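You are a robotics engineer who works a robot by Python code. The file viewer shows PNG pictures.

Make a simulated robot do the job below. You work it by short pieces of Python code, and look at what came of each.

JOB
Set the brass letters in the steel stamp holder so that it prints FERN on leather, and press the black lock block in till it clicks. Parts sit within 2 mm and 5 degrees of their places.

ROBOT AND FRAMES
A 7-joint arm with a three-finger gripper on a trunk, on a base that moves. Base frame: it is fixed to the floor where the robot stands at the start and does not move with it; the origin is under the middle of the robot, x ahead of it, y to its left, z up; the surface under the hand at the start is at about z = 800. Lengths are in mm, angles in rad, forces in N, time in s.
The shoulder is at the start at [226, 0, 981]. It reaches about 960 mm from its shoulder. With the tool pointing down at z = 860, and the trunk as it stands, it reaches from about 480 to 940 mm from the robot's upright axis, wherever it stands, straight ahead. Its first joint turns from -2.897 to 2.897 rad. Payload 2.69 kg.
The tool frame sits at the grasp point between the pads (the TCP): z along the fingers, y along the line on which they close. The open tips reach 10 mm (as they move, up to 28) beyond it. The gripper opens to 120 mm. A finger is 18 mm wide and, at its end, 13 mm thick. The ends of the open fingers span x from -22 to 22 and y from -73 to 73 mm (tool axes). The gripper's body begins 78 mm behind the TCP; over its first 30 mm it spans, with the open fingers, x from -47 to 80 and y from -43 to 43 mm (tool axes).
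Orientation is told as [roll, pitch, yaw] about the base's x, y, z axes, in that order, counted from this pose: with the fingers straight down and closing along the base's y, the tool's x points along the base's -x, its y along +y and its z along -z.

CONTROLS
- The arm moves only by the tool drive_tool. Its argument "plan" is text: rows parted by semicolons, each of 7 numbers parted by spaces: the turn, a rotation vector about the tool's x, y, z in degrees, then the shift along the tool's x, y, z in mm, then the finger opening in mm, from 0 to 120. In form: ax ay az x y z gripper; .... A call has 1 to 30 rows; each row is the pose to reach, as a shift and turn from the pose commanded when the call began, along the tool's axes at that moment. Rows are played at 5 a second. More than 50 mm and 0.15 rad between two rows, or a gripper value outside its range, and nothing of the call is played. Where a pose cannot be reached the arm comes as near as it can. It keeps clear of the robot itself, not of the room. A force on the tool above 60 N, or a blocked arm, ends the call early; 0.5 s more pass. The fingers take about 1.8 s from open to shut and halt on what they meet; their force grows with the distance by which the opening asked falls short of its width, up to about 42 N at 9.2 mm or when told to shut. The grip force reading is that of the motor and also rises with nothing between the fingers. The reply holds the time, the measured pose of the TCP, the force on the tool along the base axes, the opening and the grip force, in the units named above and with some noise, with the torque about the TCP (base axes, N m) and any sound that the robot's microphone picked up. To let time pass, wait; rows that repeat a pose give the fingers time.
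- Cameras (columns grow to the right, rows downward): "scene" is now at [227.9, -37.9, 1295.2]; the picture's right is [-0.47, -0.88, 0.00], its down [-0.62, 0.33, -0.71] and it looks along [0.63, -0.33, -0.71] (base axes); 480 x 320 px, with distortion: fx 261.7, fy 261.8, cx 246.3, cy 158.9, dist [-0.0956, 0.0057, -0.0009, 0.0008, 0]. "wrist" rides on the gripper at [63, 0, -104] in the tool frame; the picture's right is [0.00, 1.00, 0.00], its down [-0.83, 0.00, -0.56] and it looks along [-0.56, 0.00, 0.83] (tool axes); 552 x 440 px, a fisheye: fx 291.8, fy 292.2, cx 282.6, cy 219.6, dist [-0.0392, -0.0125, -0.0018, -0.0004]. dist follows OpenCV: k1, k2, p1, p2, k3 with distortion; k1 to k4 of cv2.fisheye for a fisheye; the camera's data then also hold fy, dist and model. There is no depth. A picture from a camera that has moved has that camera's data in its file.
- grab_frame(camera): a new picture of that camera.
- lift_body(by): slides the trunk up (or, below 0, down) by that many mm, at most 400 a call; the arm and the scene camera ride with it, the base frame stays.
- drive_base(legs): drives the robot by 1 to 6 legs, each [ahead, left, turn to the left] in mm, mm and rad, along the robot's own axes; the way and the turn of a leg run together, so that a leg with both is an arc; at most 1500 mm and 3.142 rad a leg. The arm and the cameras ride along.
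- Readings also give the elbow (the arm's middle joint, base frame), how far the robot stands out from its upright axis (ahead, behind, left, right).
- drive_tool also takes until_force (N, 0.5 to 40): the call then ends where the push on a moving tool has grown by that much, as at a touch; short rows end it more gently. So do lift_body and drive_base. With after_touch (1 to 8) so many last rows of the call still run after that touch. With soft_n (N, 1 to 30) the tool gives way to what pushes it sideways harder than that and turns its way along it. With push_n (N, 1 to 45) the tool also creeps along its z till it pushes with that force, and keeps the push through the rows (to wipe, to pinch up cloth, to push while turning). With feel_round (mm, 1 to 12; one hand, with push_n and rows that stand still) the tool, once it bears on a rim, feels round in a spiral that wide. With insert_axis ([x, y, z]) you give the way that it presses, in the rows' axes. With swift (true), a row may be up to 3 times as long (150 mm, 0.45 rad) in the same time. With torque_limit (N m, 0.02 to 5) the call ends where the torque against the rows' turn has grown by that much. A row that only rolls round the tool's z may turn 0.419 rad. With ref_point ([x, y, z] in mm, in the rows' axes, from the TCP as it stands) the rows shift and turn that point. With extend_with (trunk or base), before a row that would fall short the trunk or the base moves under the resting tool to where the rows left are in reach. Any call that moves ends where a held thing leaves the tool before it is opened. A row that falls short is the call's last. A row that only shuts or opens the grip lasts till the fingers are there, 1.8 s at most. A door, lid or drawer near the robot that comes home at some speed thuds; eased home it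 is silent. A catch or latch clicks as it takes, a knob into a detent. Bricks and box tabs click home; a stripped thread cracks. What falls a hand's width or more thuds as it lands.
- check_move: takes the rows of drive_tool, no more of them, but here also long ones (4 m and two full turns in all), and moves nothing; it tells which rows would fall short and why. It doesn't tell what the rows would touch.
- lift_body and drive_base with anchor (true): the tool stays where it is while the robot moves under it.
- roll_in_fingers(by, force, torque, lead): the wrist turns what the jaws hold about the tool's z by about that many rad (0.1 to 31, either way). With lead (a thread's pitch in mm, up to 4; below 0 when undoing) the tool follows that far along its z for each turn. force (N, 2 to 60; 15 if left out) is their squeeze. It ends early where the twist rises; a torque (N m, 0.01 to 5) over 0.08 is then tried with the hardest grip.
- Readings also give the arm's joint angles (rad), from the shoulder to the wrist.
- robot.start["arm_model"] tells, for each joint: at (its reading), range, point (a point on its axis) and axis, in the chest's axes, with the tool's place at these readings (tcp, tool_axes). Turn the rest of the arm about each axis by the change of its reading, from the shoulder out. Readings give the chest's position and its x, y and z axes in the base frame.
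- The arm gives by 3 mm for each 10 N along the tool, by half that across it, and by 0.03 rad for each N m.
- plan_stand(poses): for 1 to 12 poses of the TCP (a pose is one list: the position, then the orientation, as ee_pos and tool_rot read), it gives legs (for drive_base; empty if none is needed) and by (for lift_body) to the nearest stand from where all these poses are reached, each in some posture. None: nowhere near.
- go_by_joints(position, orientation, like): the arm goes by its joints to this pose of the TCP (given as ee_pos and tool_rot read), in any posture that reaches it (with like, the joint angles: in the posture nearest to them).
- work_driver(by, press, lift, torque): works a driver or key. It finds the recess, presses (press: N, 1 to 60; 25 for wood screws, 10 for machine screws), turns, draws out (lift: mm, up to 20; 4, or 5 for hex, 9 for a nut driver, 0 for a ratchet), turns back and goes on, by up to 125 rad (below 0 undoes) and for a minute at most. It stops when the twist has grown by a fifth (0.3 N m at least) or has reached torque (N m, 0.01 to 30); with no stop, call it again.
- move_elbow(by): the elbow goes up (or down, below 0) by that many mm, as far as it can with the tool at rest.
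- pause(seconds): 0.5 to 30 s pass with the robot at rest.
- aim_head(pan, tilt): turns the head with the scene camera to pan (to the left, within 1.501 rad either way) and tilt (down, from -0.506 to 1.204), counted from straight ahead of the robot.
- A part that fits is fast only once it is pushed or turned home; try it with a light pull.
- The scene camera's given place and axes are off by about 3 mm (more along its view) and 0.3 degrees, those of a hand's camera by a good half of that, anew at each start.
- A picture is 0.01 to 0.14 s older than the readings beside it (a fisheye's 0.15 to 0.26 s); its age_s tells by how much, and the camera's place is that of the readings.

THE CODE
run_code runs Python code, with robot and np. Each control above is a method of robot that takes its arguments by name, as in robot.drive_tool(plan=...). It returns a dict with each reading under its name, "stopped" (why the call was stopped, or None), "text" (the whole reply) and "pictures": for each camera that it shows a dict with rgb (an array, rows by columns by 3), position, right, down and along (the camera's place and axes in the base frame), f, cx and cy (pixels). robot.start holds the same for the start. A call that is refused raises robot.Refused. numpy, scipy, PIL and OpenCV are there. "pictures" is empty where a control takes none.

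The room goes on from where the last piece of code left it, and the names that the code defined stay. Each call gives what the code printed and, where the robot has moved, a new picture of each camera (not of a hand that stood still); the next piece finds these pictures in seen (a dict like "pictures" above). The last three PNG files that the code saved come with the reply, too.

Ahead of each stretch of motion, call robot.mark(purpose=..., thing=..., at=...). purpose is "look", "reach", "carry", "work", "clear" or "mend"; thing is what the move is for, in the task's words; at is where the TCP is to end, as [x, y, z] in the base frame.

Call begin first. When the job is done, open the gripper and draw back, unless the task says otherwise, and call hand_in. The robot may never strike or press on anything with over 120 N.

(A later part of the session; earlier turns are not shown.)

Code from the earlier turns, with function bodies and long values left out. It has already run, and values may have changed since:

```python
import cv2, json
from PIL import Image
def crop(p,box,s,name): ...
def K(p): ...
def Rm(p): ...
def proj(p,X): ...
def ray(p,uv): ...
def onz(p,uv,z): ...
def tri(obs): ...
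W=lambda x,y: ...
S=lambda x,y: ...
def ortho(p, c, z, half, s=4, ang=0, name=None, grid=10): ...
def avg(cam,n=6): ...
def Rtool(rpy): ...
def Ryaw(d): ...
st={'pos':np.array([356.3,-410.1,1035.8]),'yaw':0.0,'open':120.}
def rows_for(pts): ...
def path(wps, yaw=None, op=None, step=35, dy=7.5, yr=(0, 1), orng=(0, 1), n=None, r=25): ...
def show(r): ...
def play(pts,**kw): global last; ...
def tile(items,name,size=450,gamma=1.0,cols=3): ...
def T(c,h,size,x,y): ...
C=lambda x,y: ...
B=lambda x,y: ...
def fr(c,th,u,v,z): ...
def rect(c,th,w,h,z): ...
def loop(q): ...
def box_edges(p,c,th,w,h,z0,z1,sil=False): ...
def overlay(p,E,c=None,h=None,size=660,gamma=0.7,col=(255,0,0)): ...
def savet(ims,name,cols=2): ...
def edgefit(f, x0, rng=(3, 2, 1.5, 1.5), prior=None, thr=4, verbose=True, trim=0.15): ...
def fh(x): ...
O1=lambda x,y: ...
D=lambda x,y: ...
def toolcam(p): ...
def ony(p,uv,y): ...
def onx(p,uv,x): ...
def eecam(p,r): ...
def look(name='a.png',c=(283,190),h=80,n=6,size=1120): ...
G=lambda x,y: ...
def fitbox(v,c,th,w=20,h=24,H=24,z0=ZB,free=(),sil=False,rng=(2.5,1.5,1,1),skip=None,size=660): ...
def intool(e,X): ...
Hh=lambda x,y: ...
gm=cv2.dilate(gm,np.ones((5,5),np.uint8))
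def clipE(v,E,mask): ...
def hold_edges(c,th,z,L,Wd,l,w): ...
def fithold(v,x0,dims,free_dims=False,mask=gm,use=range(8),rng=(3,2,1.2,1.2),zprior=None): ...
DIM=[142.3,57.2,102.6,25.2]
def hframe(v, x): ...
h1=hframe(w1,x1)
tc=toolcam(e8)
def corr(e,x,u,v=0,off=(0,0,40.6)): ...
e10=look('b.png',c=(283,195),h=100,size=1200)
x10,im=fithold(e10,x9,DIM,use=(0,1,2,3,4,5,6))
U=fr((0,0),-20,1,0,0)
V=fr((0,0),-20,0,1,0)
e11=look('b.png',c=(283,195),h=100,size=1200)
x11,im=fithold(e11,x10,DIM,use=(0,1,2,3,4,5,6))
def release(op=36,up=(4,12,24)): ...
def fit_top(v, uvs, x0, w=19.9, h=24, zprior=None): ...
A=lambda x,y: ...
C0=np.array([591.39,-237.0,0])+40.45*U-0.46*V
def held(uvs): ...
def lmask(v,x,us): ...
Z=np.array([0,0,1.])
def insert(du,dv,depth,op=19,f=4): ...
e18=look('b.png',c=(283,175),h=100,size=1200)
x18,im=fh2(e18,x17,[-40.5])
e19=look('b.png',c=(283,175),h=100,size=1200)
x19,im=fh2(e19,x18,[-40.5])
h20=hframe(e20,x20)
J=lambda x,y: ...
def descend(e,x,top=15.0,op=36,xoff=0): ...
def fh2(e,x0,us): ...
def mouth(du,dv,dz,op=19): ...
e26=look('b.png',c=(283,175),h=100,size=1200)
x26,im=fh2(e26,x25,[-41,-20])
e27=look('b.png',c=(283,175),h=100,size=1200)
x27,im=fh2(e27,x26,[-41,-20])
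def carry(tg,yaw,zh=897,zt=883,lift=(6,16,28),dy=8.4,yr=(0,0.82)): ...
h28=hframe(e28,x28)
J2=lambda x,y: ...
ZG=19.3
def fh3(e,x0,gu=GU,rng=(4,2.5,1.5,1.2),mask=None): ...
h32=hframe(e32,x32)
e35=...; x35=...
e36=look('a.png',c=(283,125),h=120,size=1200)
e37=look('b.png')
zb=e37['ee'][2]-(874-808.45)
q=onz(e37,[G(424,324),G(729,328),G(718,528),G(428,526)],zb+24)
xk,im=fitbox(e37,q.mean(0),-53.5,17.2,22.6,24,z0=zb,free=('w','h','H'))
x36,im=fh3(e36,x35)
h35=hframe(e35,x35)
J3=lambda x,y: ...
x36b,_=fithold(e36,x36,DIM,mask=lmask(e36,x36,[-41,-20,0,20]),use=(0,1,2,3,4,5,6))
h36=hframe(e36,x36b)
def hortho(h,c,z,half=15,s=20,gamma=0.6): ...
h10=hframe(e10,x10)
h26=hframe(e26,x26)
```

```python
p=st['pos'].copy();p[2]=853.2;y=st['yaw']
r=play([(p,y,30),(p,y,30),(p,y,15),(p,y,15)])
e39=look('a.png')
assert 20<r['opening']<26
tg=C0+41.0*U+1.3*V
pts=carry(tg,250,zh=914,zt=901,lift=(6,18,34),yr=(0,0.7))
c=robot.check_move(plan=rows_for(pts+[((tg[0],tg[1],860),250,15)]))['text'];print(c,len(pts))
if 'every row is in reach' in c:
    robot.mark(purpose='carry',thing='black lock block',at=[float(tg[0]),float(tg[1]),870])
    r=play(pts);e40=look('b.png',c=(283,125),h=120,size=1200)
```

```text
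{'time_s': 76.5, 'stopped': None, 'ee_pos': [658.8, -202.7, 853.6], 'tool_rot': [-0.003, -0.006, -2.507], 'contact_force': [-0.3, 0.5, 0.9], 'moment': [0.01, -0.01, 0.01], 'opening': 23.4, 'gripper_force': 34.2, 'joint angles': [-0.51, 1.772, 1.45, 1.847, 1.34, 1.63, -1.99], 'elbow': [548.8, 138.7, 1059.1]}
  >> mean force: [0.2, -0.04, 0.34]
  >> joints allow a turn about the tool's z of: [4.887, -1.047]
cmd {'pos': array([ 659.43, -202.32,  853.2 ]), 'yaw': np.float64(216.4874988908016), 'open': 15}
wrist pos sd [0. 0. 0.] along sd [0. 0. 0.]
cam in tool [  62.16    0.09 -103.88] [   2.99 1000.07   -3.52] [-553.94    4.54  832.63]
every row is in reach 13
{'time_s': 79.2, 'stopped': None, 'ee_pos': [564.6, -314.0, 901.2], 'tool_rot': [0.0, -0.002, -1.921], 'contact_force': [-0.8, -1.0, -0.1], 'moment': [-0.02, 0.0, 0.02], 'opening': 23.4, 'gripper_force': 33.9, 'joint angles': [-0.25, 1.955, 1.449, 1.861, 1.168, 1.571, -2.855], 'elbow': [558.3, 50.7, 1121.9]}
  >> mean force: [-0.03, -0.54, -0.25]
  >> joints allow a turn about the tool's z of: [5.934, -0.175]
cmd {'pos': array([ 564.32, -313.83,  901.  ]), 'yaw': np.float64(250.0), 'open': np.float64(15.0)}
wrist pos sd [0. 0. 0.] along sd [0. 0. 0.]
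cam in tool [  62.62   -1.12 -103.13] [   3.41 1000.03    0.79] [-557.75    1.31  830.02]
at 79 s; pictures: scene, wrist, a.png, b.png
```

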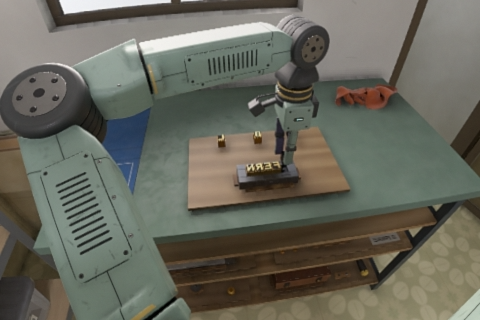

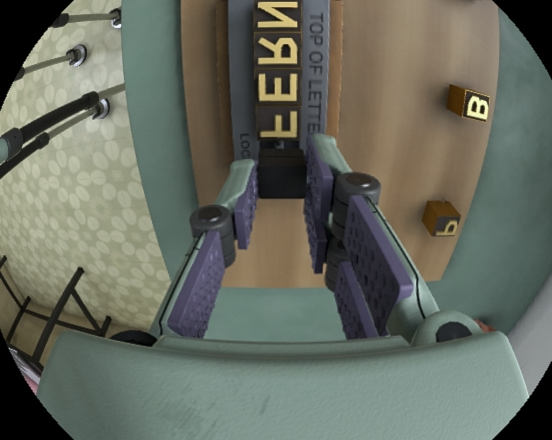

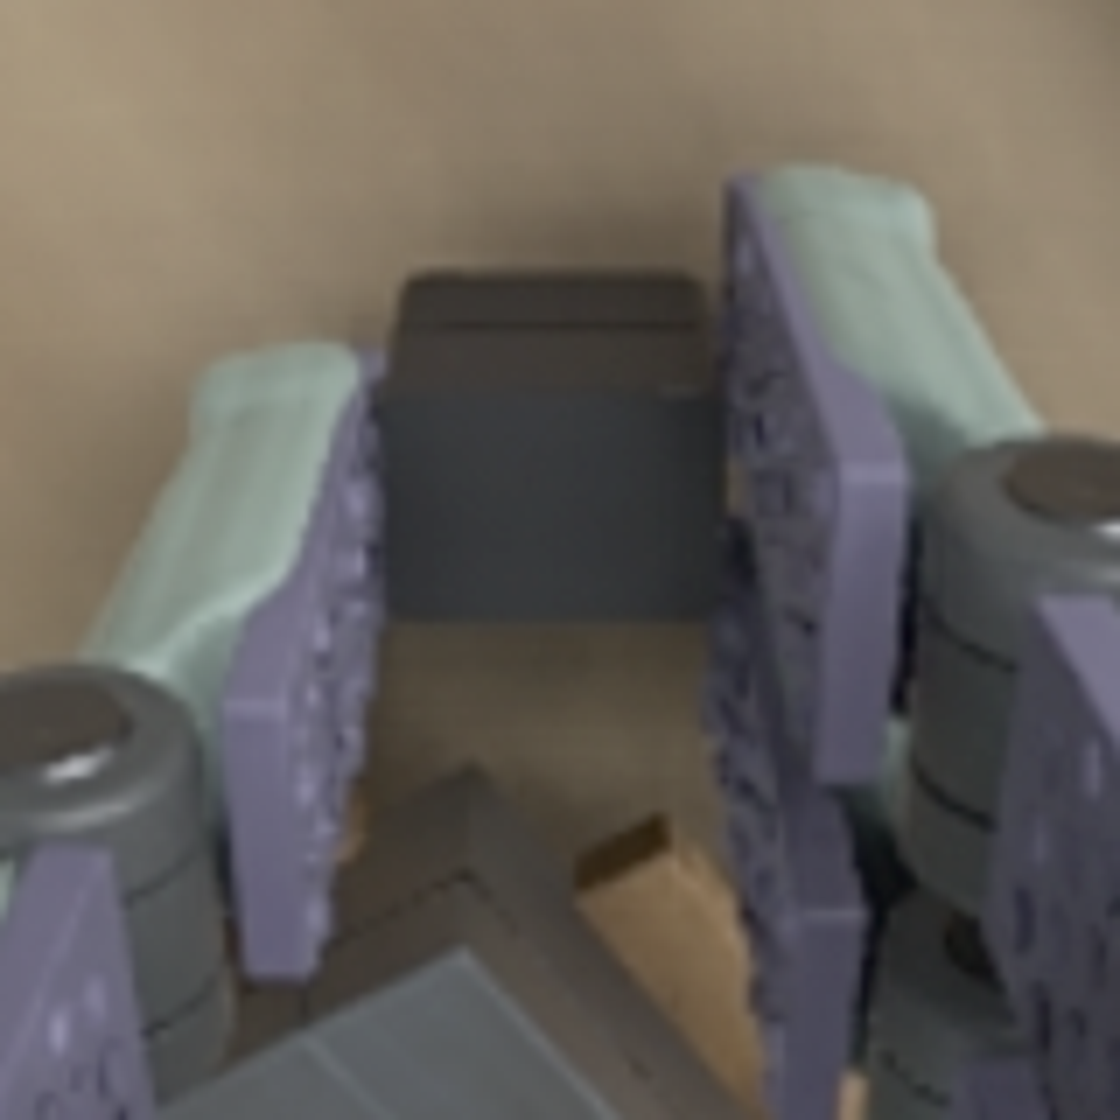

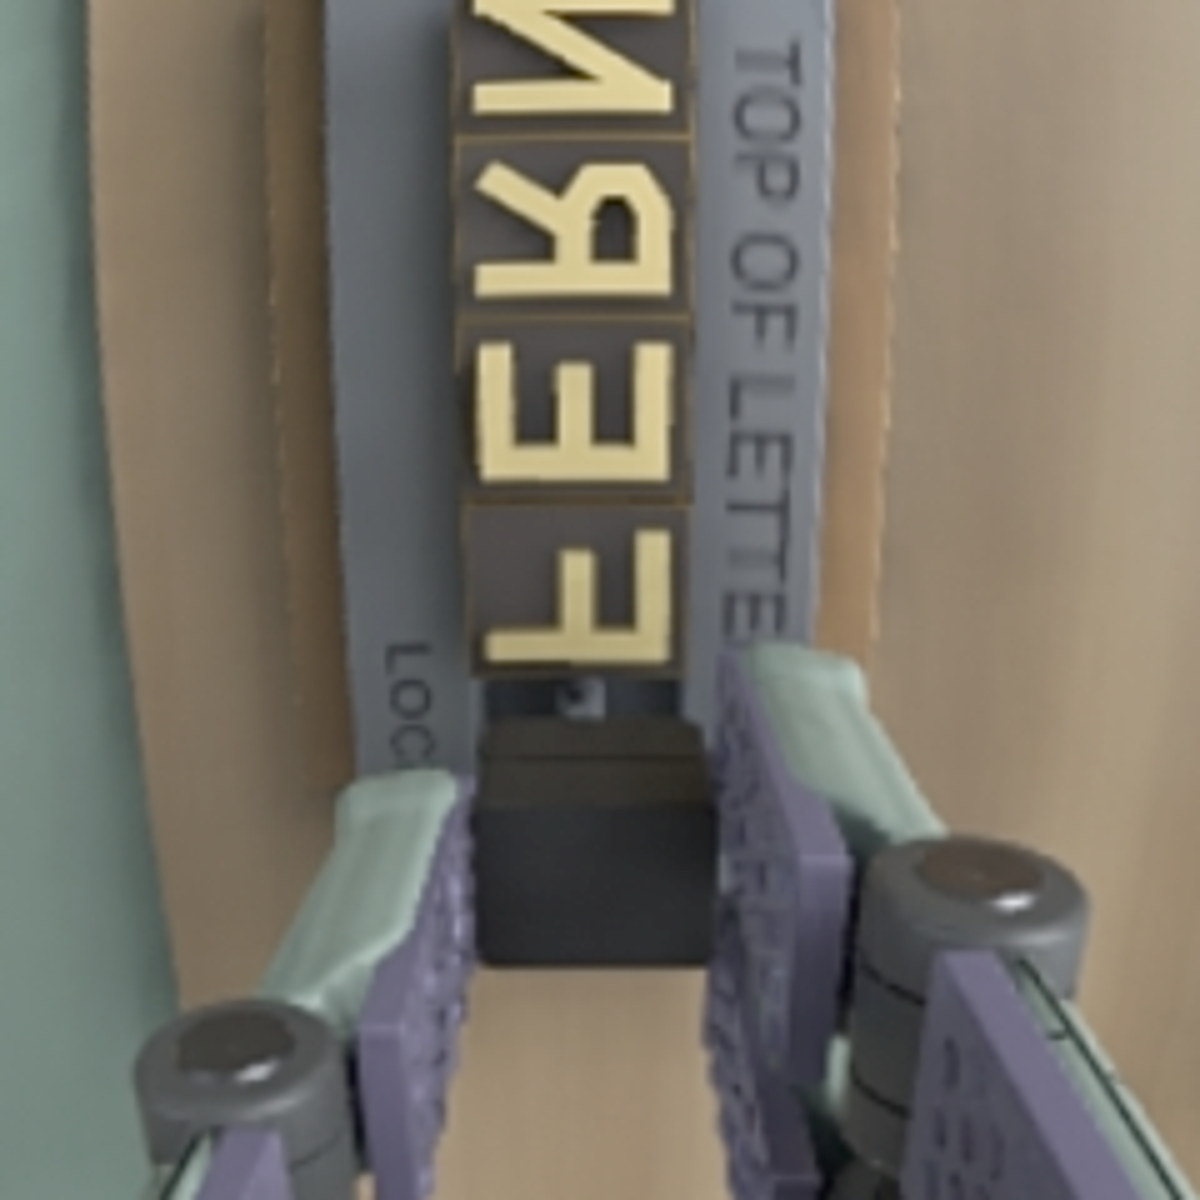

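```python
ZG=18.0
GU2=onz(h36,[J3(601,190),J3(601,333),J3(602,527),J3(604,711),J3(606,888)],ZG)[:,0];print(GU2)
x40,im=fh3(e40,x36b,gu=GU2,rng=(3,2,1.5,1.2));savet([im],'a.png');h40=hframe(e40,x40)
print('check',onz(h40,[J3(572,110),J3(573,296),J3(575,480),J3(578,661)],ZG)[:,:2].ravel(),'stud',onz(h40,J3(580,700),-2.75))
print('top',onz(tc,[G(378,390),G(727,392),G(718,624),G(386,624)],21.2).ravel(),'bot',onz(tc,[G(404,271),G(704,273)],44.7).ravel())
print('now',onz(tc,[J3(472,804),J3(718,806),J3(711,968),J3(478,967)],21.2).ravel(),'bot',onz(tc,[J3(490,718),J3(701,719)],44.7).ravel())
offK=(0.8,-0.1,44.7)
d=corr(e40,x40,41.0,off=offK)
```

```text
[-48.52 -33.55 -13.21   6.9   27.85]
fit [ 577.54 -273.21  -20.02  833.55] rms 0.27 n 140
check [-33.59  -0.43 -12.91  -0.39   7.32  -0.29  27.85  -0.09] stud [39.59 -0.2  -2.75]
top [ 10.   -11.61  21.2    9.84  11.59  21.2   -7.94  11.63  21.2   -7.94
 -11.8   21.2 ] bot [ 10.07 -11.5   44.7    9.89  11.55  44.7 ]
now [  9.93 -11.41  21.2    9.72  11.48  21.2   -7.65  11.45  21.2   -7.53
 -11.54  21.2 ] bot [ 10.11 -11.33  44.7    9.98  11.37  44.7 ]
error u,v (needed move) -1.043197733495535 -1.7013466457483606 height above top 22.94530369176516 yaw err 0.04956200051287851
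at 79 s; pictures: a.png
```

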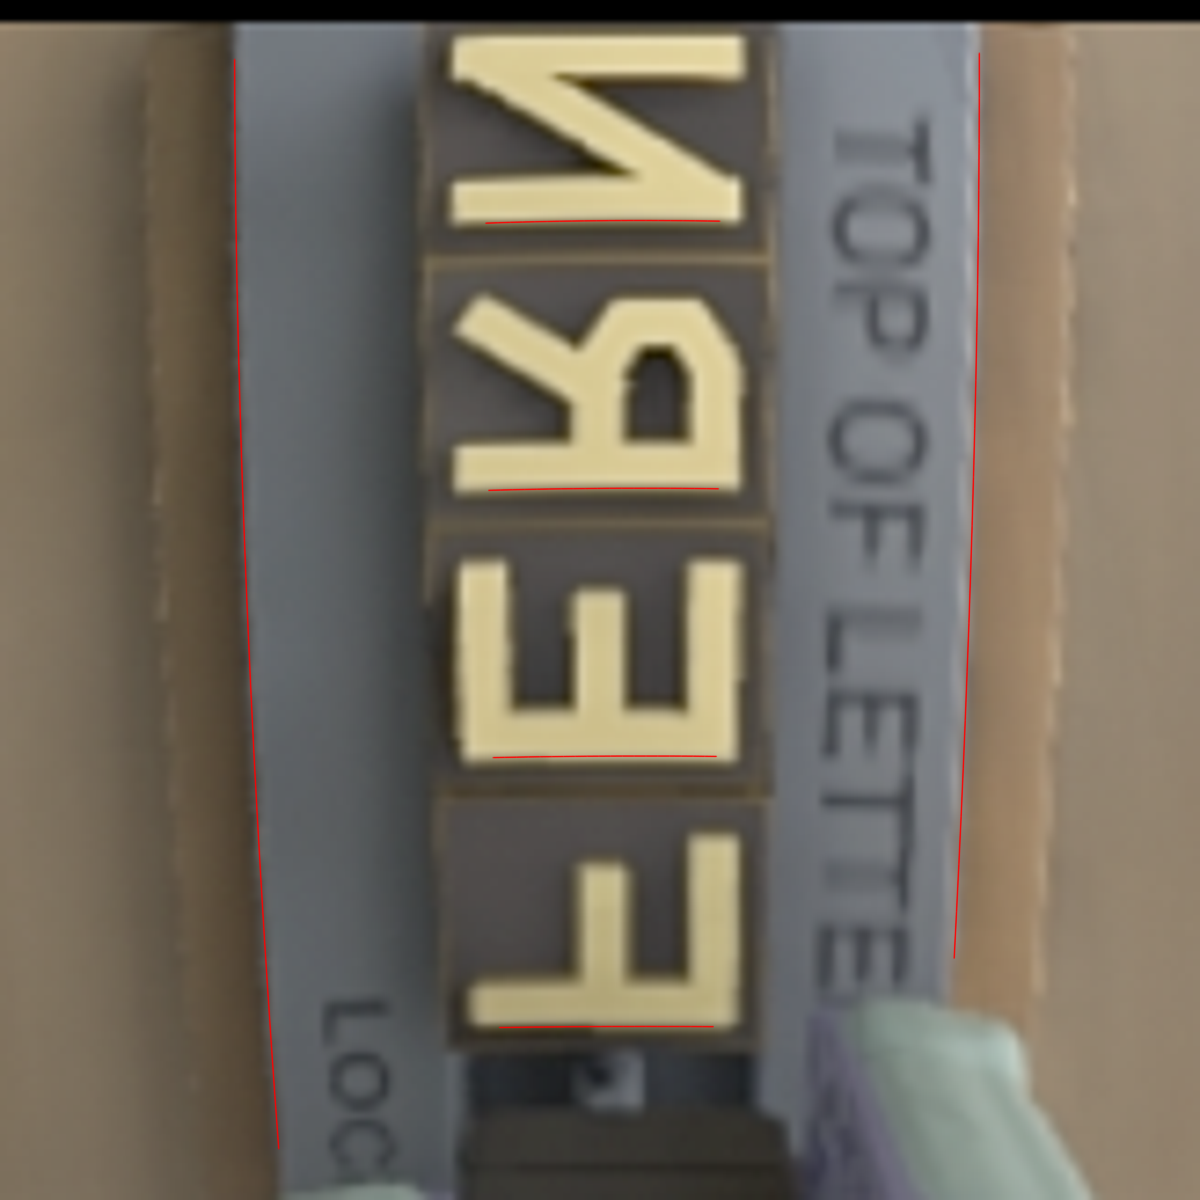

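```python
offK=(1.05,0,44.7)
p=st['pos'].copy()
r=play([(p+u*U+v*V+z*Z,250,15) for u,v,z in[(-.3,-.1,-5),(-.6,-.2,-10),(-.8,-.3,-15),(-.9,-.4,-19),(-.9,-.5,-21),(-.9,-1.6,-21),(-.9,-1.6,-21),(-.9,-1.6,-21)]],until_force=4)
e41=look('b.png',c=(283,125),h=120,size=1200)
x41,im=fh3(e41,x40,gu=GU2);d=corr(e41,x41,41.0,off=offK);savet([im],'a.png')
```

```text
{'time_s': 81.0, 'stopped': None, 'ee_pos': [564.3, -312.7, 880.6], 'tool_rot': [0.0, -0.002, -1.921], 'contact_force': [0.2, 0.7, -0.1], 'moment': [0.02, 0.02, 0.01], 'opening': 23.4, 'gripper_force': 34.6, 'joint angles': [-0.253, 1.934, 1.478, 1.892, 1.196, 1.538, -2.869], 'elbow': [557.2, 50.6, 1114.4]}
  >> mean force: [-0.01, -0.07, -0.24]
  >> joints allow a turn about the tool's z of: [5.934, -0.175]
cmd {'pos': array([ 563.13, -312.43,  880.  ]), 'yaw': 250, 'open': 15}
wrist pos sd [0. 0. 0.] along sd [0. 0. 0.]
cam in tool [  63.12   -2.69 -103.13] [  5.3  999.98   0.49] [-556.03    2.49  831.21]
fit [ 578.6  -273.74  -20.08  833.09] rms 0.18 n 131
error u,v (needed move) 0.45366673246214356 0.055002174601044965 height above top 2.8109893310511325 yaw err -0.019164983496466448
at 81 s; pictures: scene, wrist, b.png, a.png
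```

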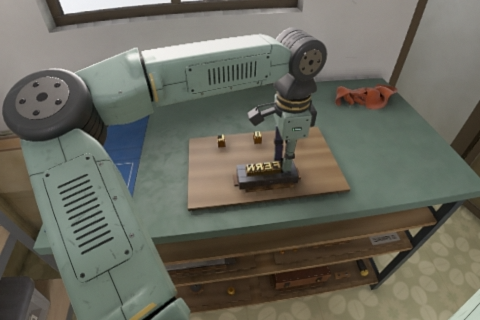

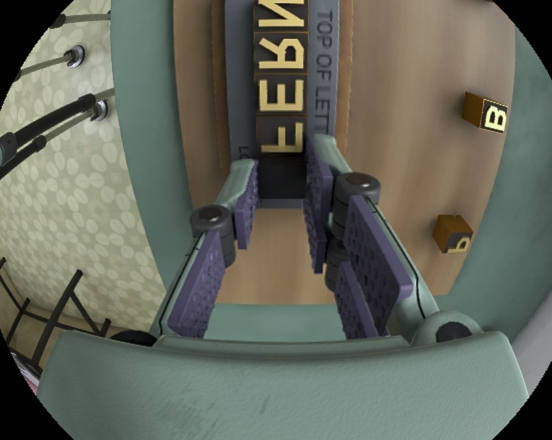

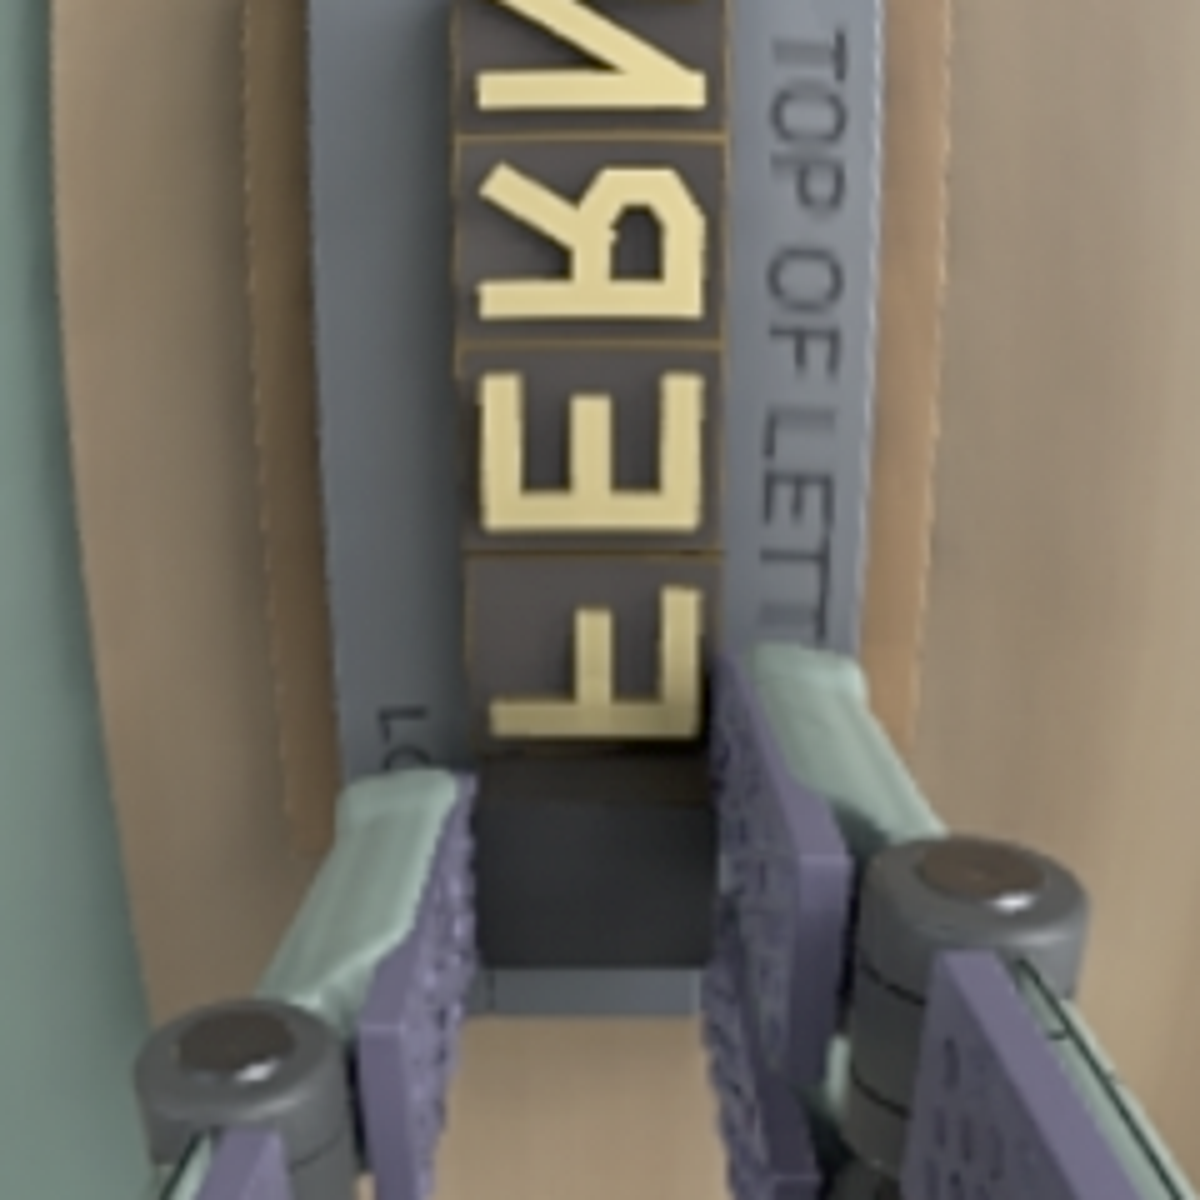

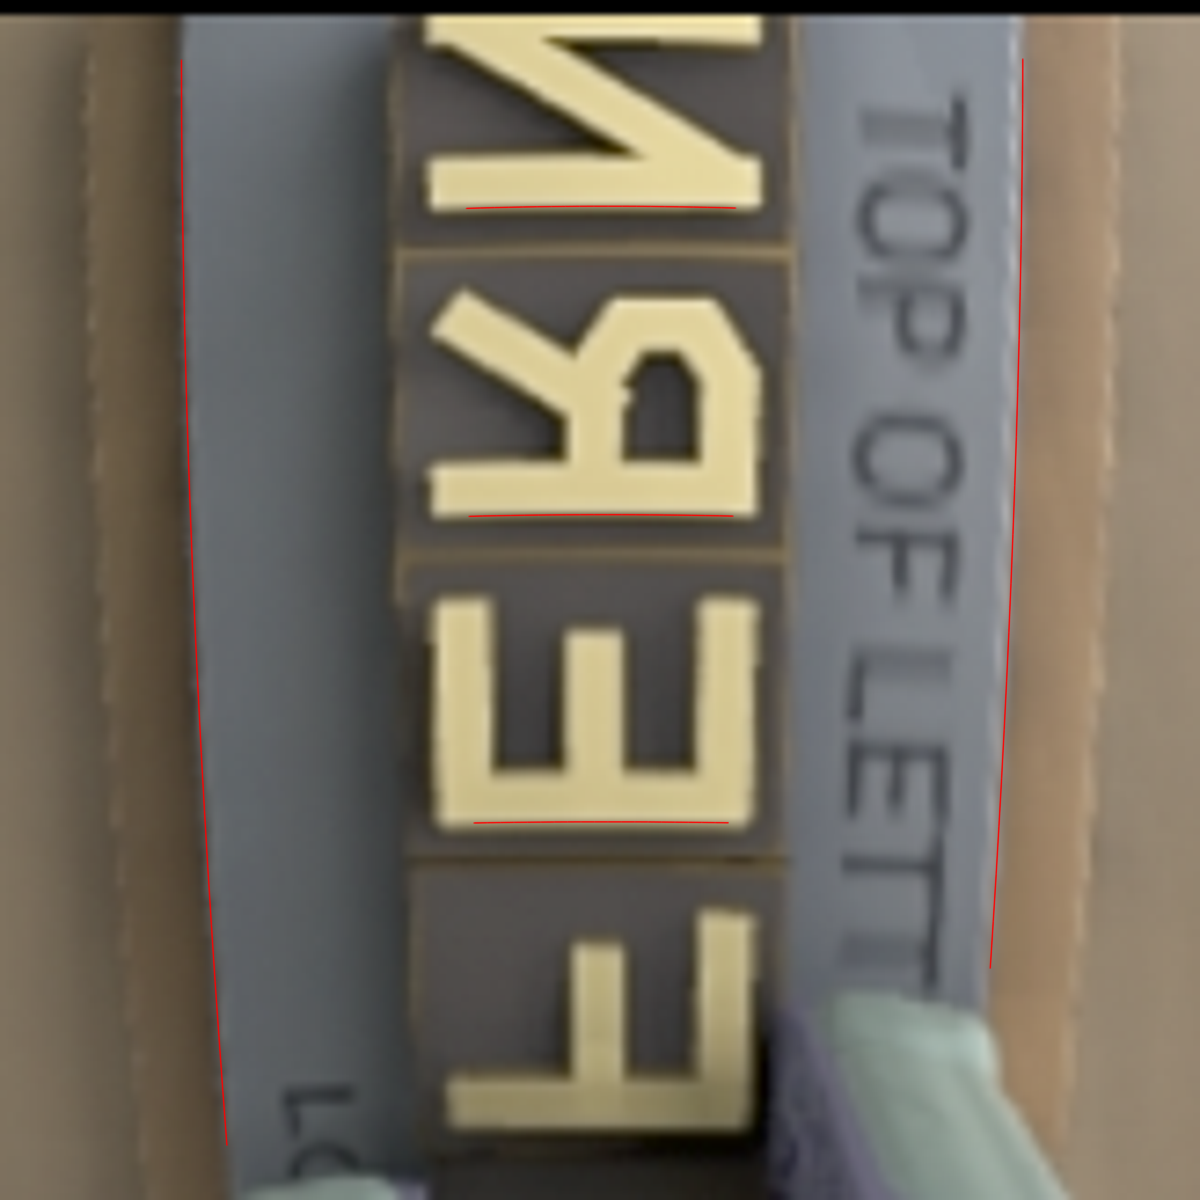

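```python
gk=gm.copy();gk[140:156,262:302]=0;gk[201:216,262:302]=0
x41,im=fh3(e41,x41,gu=GU2,mask=gk,rng=(2,1.5,1.2));d=corr(e41,x41,41.0,off=offK)
robot.mark(purpose='work',thing='black lock block',at=[563.0,-312.8,868])
r=insert(float(d@U),float(d@V),11,op=15,f=5)
e42=look('b.png',c=(283,125),h=120,size=1200)
x42,im=fh3(e42,x41,gu=GU2[:4],mask=gk);d=corr(e42,x42,41.0,off=offK)
```

```text
fit [ 578.59 -273.74  -20.1   833.05] rms 0.17 n 177
error u,v (needed move) 0.4563534761468299 0.03589295966761434 height above top 2.851935124179249 yaw err -0.03238057259773086
{'time_s': 82.5, 'stopped': "stopped in row 5: the force on the tool changed by as much as was asked; the commanded pose now lies on the row's line, as far along as the tool got", 'ee_pos': [563.5, -314.7, 877.4], 'tool_rot': [-0.002, -0.002, -1.921], 'contact_force': [0.8, 0.3, -0.5], 'moment': [-0.01, -0.02, -0.03], 'opening': 23.4, 'gripper_force': 33.9, 'joint angles': [-0.25, 1.932, 1.485, 1.892, 1.199, 1.534, -2.871], 'elbow': [560.5, 47.1, 1115.7]}
  >> joints allow a turn about the tool's z of: [5.934, -0.175]
  >> stopped in row 5: the force on the tool changed by as much as was asked; the commanded pose now lies on the row's line, as far along as the tool got
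wrist pos sd [0. 0. 0.] along sd [0. 0. 0.]
cam in tool [  62.56   -2.38 -104.62] [   3.41 1000.03   -2.21] [-555.98    3.71  831.21]
fit [ 577.92 -274.48  -20.07  832.95] rms 0.14 n 158
error u,v (needed move) -0.7666745663775825 -0.1710951180159901 height above top -0.24778007323129714 yaw err -0.0032860072133189533
at 82 s; pictures: scene, wrist, b.png
```

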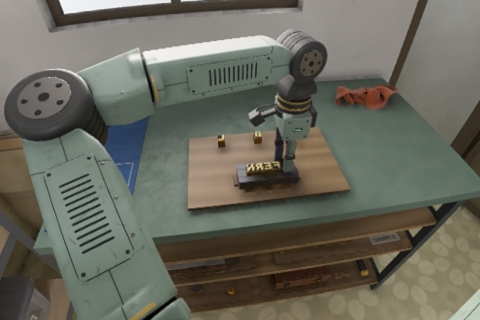

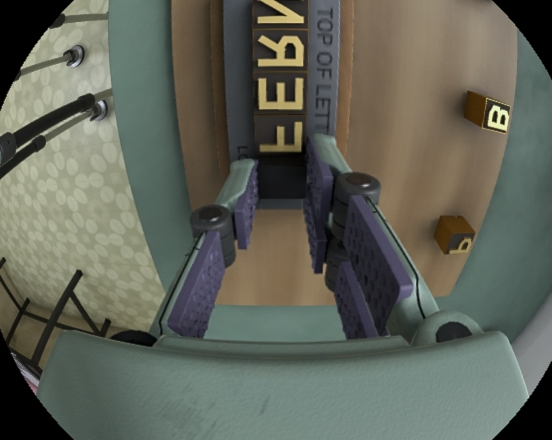

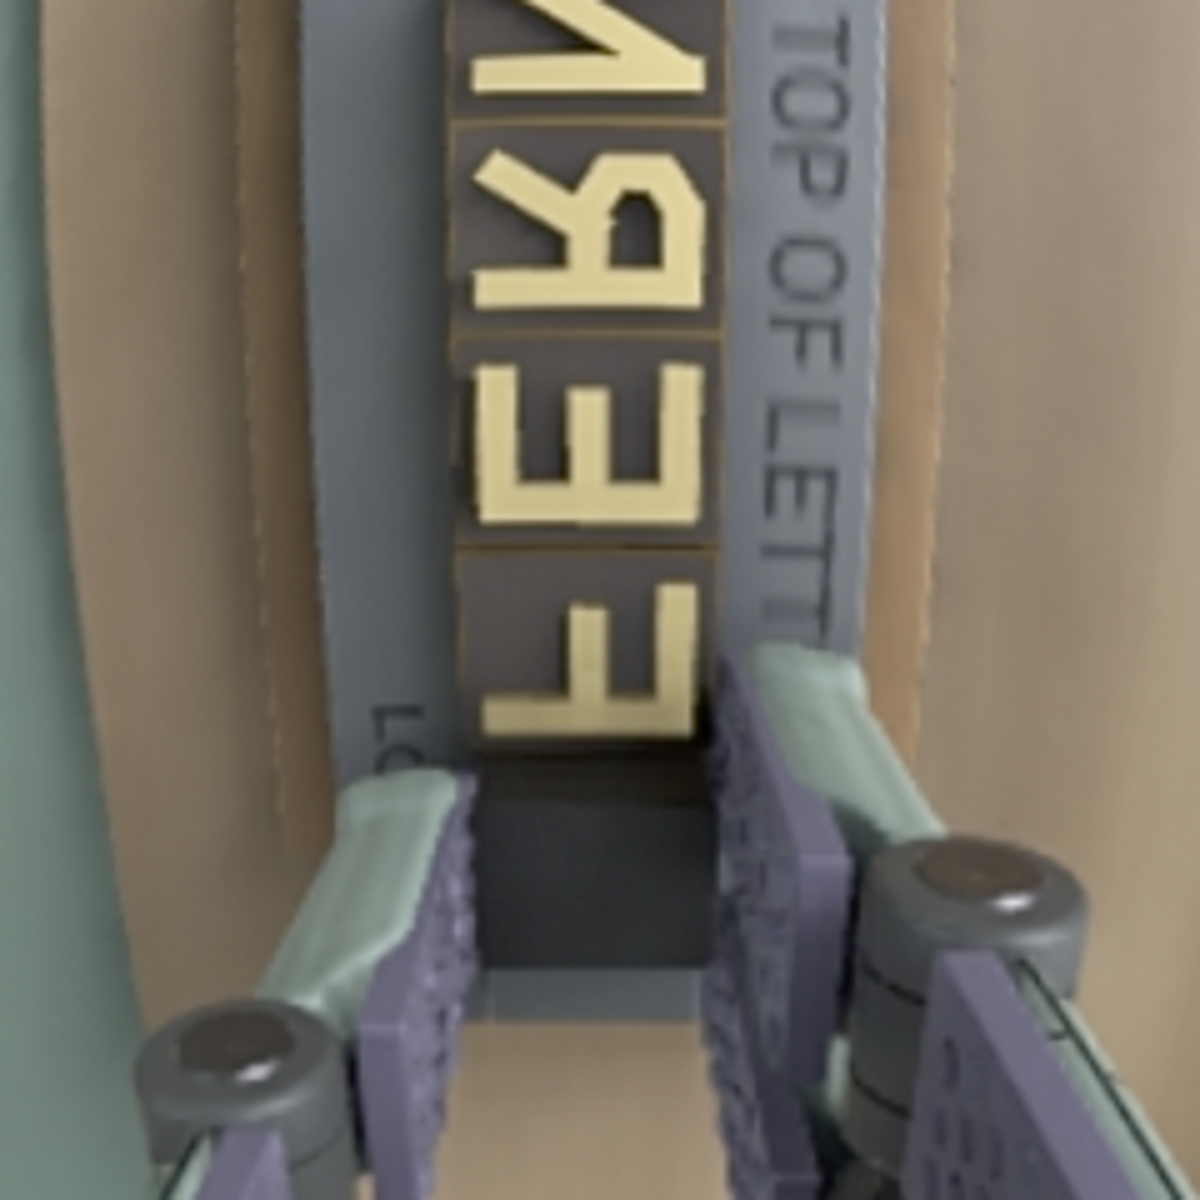

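```python
p=st['pos']-1.0*U-0.15*V
r=play([(p+z*Z,250,15) for z in(0,0,-1.5,-3,-3.5,-3.5,-3.5)])
e43=look('b.png',c=(283,125),h=120,size=1200)
x43,im=fh3(e43,x42,gu=GU2[:4],mask=gk);d=corr(e43,x43,41.0,off=offK)
```

```text
{'time_s': 83.9, 'stopped': None, 'ee_pos': [564.0, -311.7, 880.3], 'tool_rot': [0.006, 0.003, -1.922], 'contact_force': [0.6, -0.9, 9.3], 'moment': [0.11, -0.13, -0.03], 'opening': 23.4, 'gripper_force': 33.5, 'joint angles': [-0.251, 1.936, 1.484, 1.895, 1.203, 1.532, -2.875], 'elbow': [560.4, 50.4, 1114.7]}
  >> mean force: [0.5, -0.06, 8.51]
  >> joints allow a turn about the tool's z of: [5.934, -0.175]
cmd {'pos': array([ 563.2 , -311.88,  873.9 ]), 'yaw': 250, 'open': 15}
wrist pos sd [0. 0. 0.] along sd [0. 0. 0.]
cam in tool [  61.73   -3.25 -103.24] [  5.15 999.99   0.02] [-556.41    2.86  830.87]
fit [ 578.91 -272.5   -20.12  834.34] rms 0.2 n 157
error u,v (needed move) 0.2514770406794306 0.246509884066259 height above top 1.2627945172393993 yaw err 0.004667106963779588
at 84 s; pictures: scene, wrist, b.png
```

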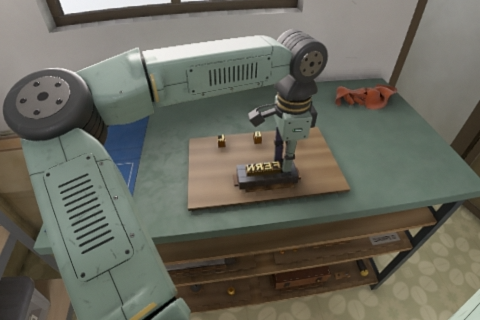

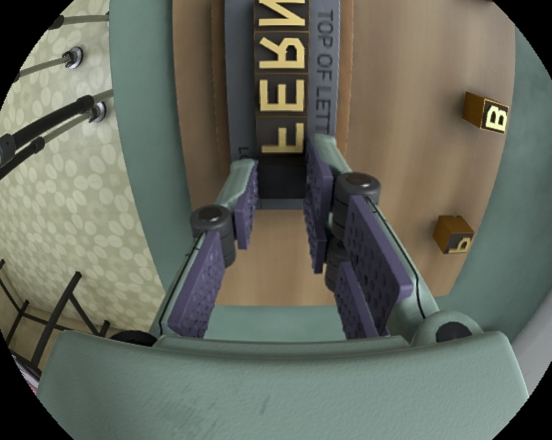

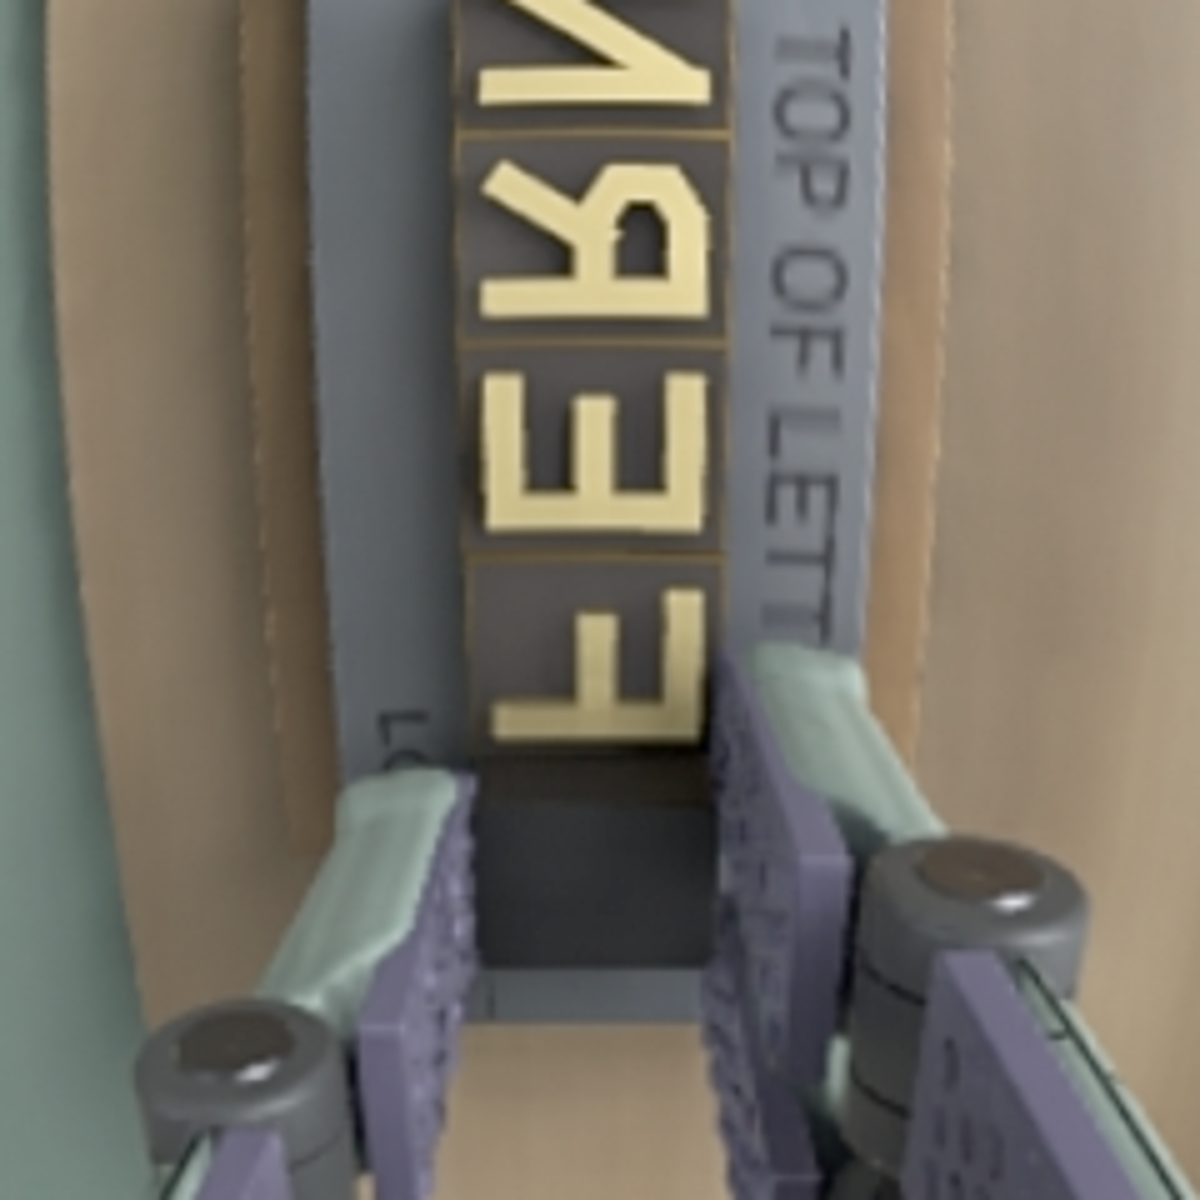

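```python
p=st['pos'].copy()
robot.mark(purpose='mend',thing='black lock block',at=[564.1,-312.2,878.5])
r=play([(p+4.8*Z,250,15)]+[(p+4.6*Z+1.1*V+0.1*U,250,15)]*3)
e44=look('b.png',c=(283,160),h=60,size=1200)
x44,im=fh3(e44,x42,gu=GU2[:4],mask=gk);d=corr(e44,x44,41.0,off=offK)
```

```text
{'time_s': 84.8, 'stopped': None, 'ee_pos': [564.7, -313.5, 879.1], 'tool_rot': [-0.003, -0.002, -1.92], 'contact_force': [-0.5, -0.5, 0.3], 'moment': [0.02, -0.01, 0.03], 'opening': 23.4, 'gripper_force': 33.8, 'joint angles': [-0.251, 1.936, 1.484, 1.89, 1.196, 1.536, -2.868], 'elbow': [559.6, 51.0, 1116.1]}
  >> mean force: [0.13, 0.12, 0.32]
  >> joints allow a turn about the tool's z of: [5.934, -0.175]
cmd {'pos': array([ 564.2 , -312.35,  878.5 ]), 'yaw': 250, 'open': 15}
wrist pos sd [0. 0. 0.] along sd [0. 0. 0.]
cam in tool [  61.72   -2.11 -103.72] [   2.19 1000.01   -1.9 ] [-556.84    2.8   830.61]
fit [ 578.73 -274.1   -20.04  832.95] rms 0.2 n 156
error u,v (needed move) 0.14225399464356814 -0.18371861100271353 height above top 1.4481700898137433 yaw err -0.028393125752018022
at 85 s; pictures: scene, wrist, b.png
```

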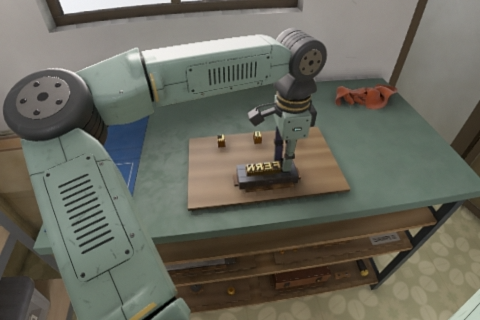

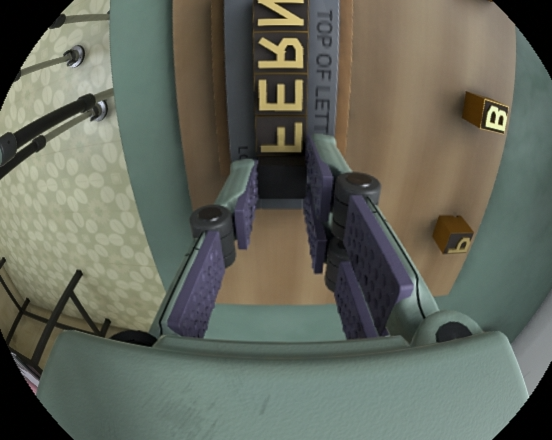

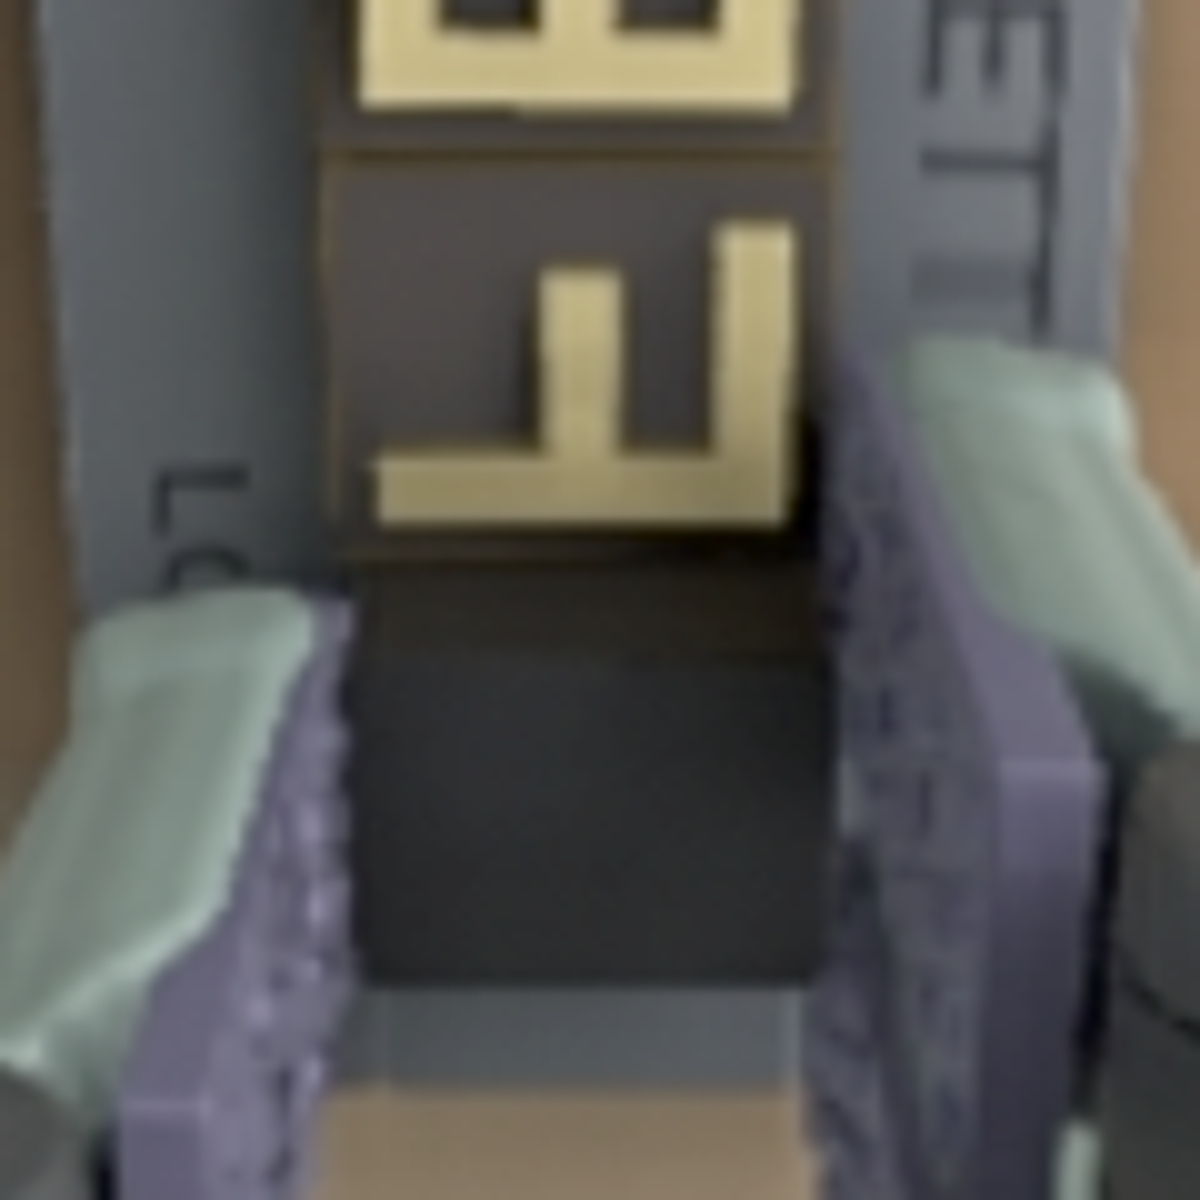

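```python
robot.mark(purpose='work',thing='black lock block',at=[564.5,-312.5,868])
r=insert(0,0.55,10,op=15,f=6)
e45=look('b.png',c=(283,160),h=60,size=1200)
x45,im=fh3(e45,x44,gu=GU2[:4],mask=gk);d=corr(e45,x45,41.0,off=offK)
```

```text
{'time_s': 87.2, 'stopped': "stopped in row 8: the force on the tool changed by as much as was asked; the commanded pose now lies on the row's line, as far along as the tool got", 'ee_pos': [564.2, -312.2, 868.3], 'tool_rot': [-0.001, -0.006, -1.923], 'contact_force': [-3.5, -1.2, 0.9], 'moment': [-0.05, 0.1, -0.01], 'opening': 23.4, 'gripper_force': 34.6, 'joint angles': [-0.251, 1.923, 1.501, 1.901, 1.211, 1.517, -2.871], 'elbow': [560.1, 49.4, 1110.4]}
  >> joints allow a turn about the tool's z of: [5.934, -0.175]
  >> heard: snap
  >> stopped in row 8: the force on the tool changed by as much as was asked; the commanded pose now lies on the row's line, as far along as the tool got
wrist pos sd [0. 0. 0.] along sd [0. 0. 0.]
cam in tool [  60.54   -1.81 -104.06] [  5.07 999.94   1.37] [-554.82    1.59  832.04]
fit [ 578.51 -272.57  -20.11  832.83] rms 0.22 n 167
error u,v (needed move) -0.35157009735636047 -0.13945161721824598 height above top -9.230965741640489 yaw err 0.07074798007079153
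at 87 s; pictures: scene, wrist, b.png
```

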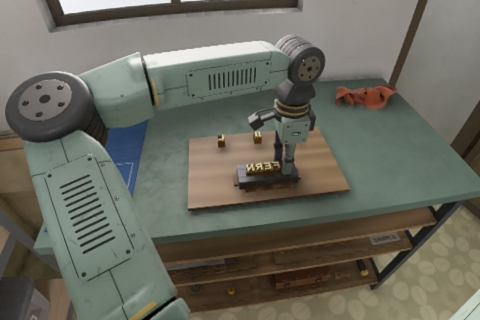

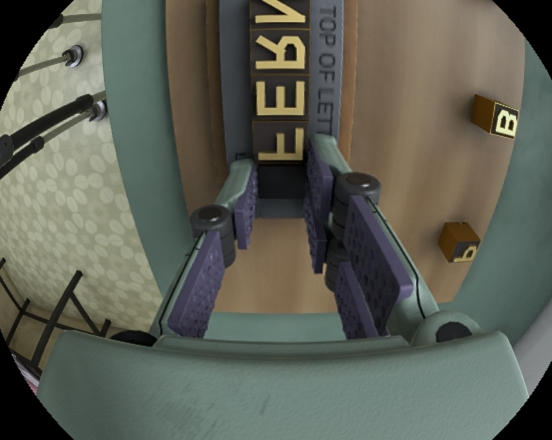

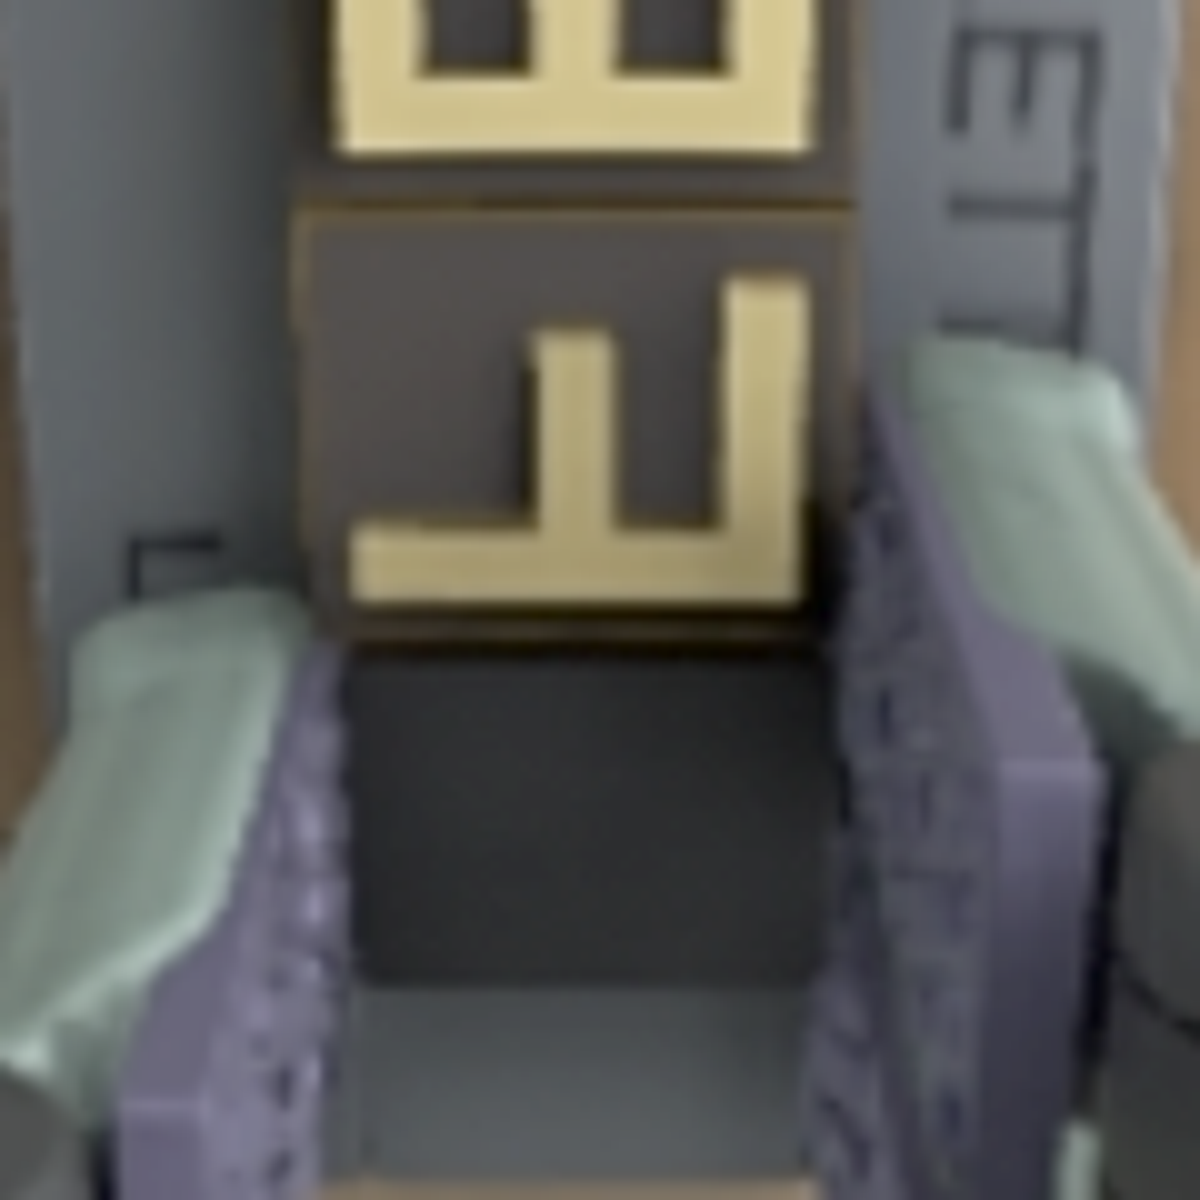

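```python
p0=st['pos']-0.5*V
r=play([(p0+z*Z,250,15) for z in(1,1.8,1.8,1.8,1.8)])
e46=look('b.png',c=(283,160),h=60,size=1200)
x46,im=fh3(e46,x45,gu=GU2[:4],mask=gk);d=corr(e46,x46,41.0,off=offK)
```

```text
{'time_s': 88.3, 'stopped': None, 'ee_pos': [564.2, -312.1, 868.3], 'tool_rot': [-0.001, -0.006, -1.923], 'contact_force': [-1.9, -2.4, -3.8], 'moment': [-0.07, 0.02, -0.04], 'opening': 23.4, 'gripper_force': 34.3, 'joint angles': [-0.253, 1.923, 1.499, 1.902, 1.211, 1.515, -2.871], 'elbow': [560.1, 49.4, 1110.4]}
  >> mean force: [-1.37, -3.1, -4.0]
  >> joints allow a turn about the tool's z of: [5.934, -0.175]
cmd {'pos': array([ 564.25, -312.37,  870.1 ]), 'yaw': 250, 'open': 15}
wrist pos sd [0. 0. 0.] along sd [0. 0. 0.]
cam in tool [  60.64   -1.84 -103.96] [  5.07 999.94   0.77] [-555.15    2.14  831.84]
fit [ 578.53 -272.48  -20.1   832.82] rms 0.22 n 167
error u,v (needed move) -0.3507128771959542 -0.116914175429337 height above top -9.221534250009881 yaw err 0.07891171017854504
at 88 s; pictures: scene, wrist, b.png
```

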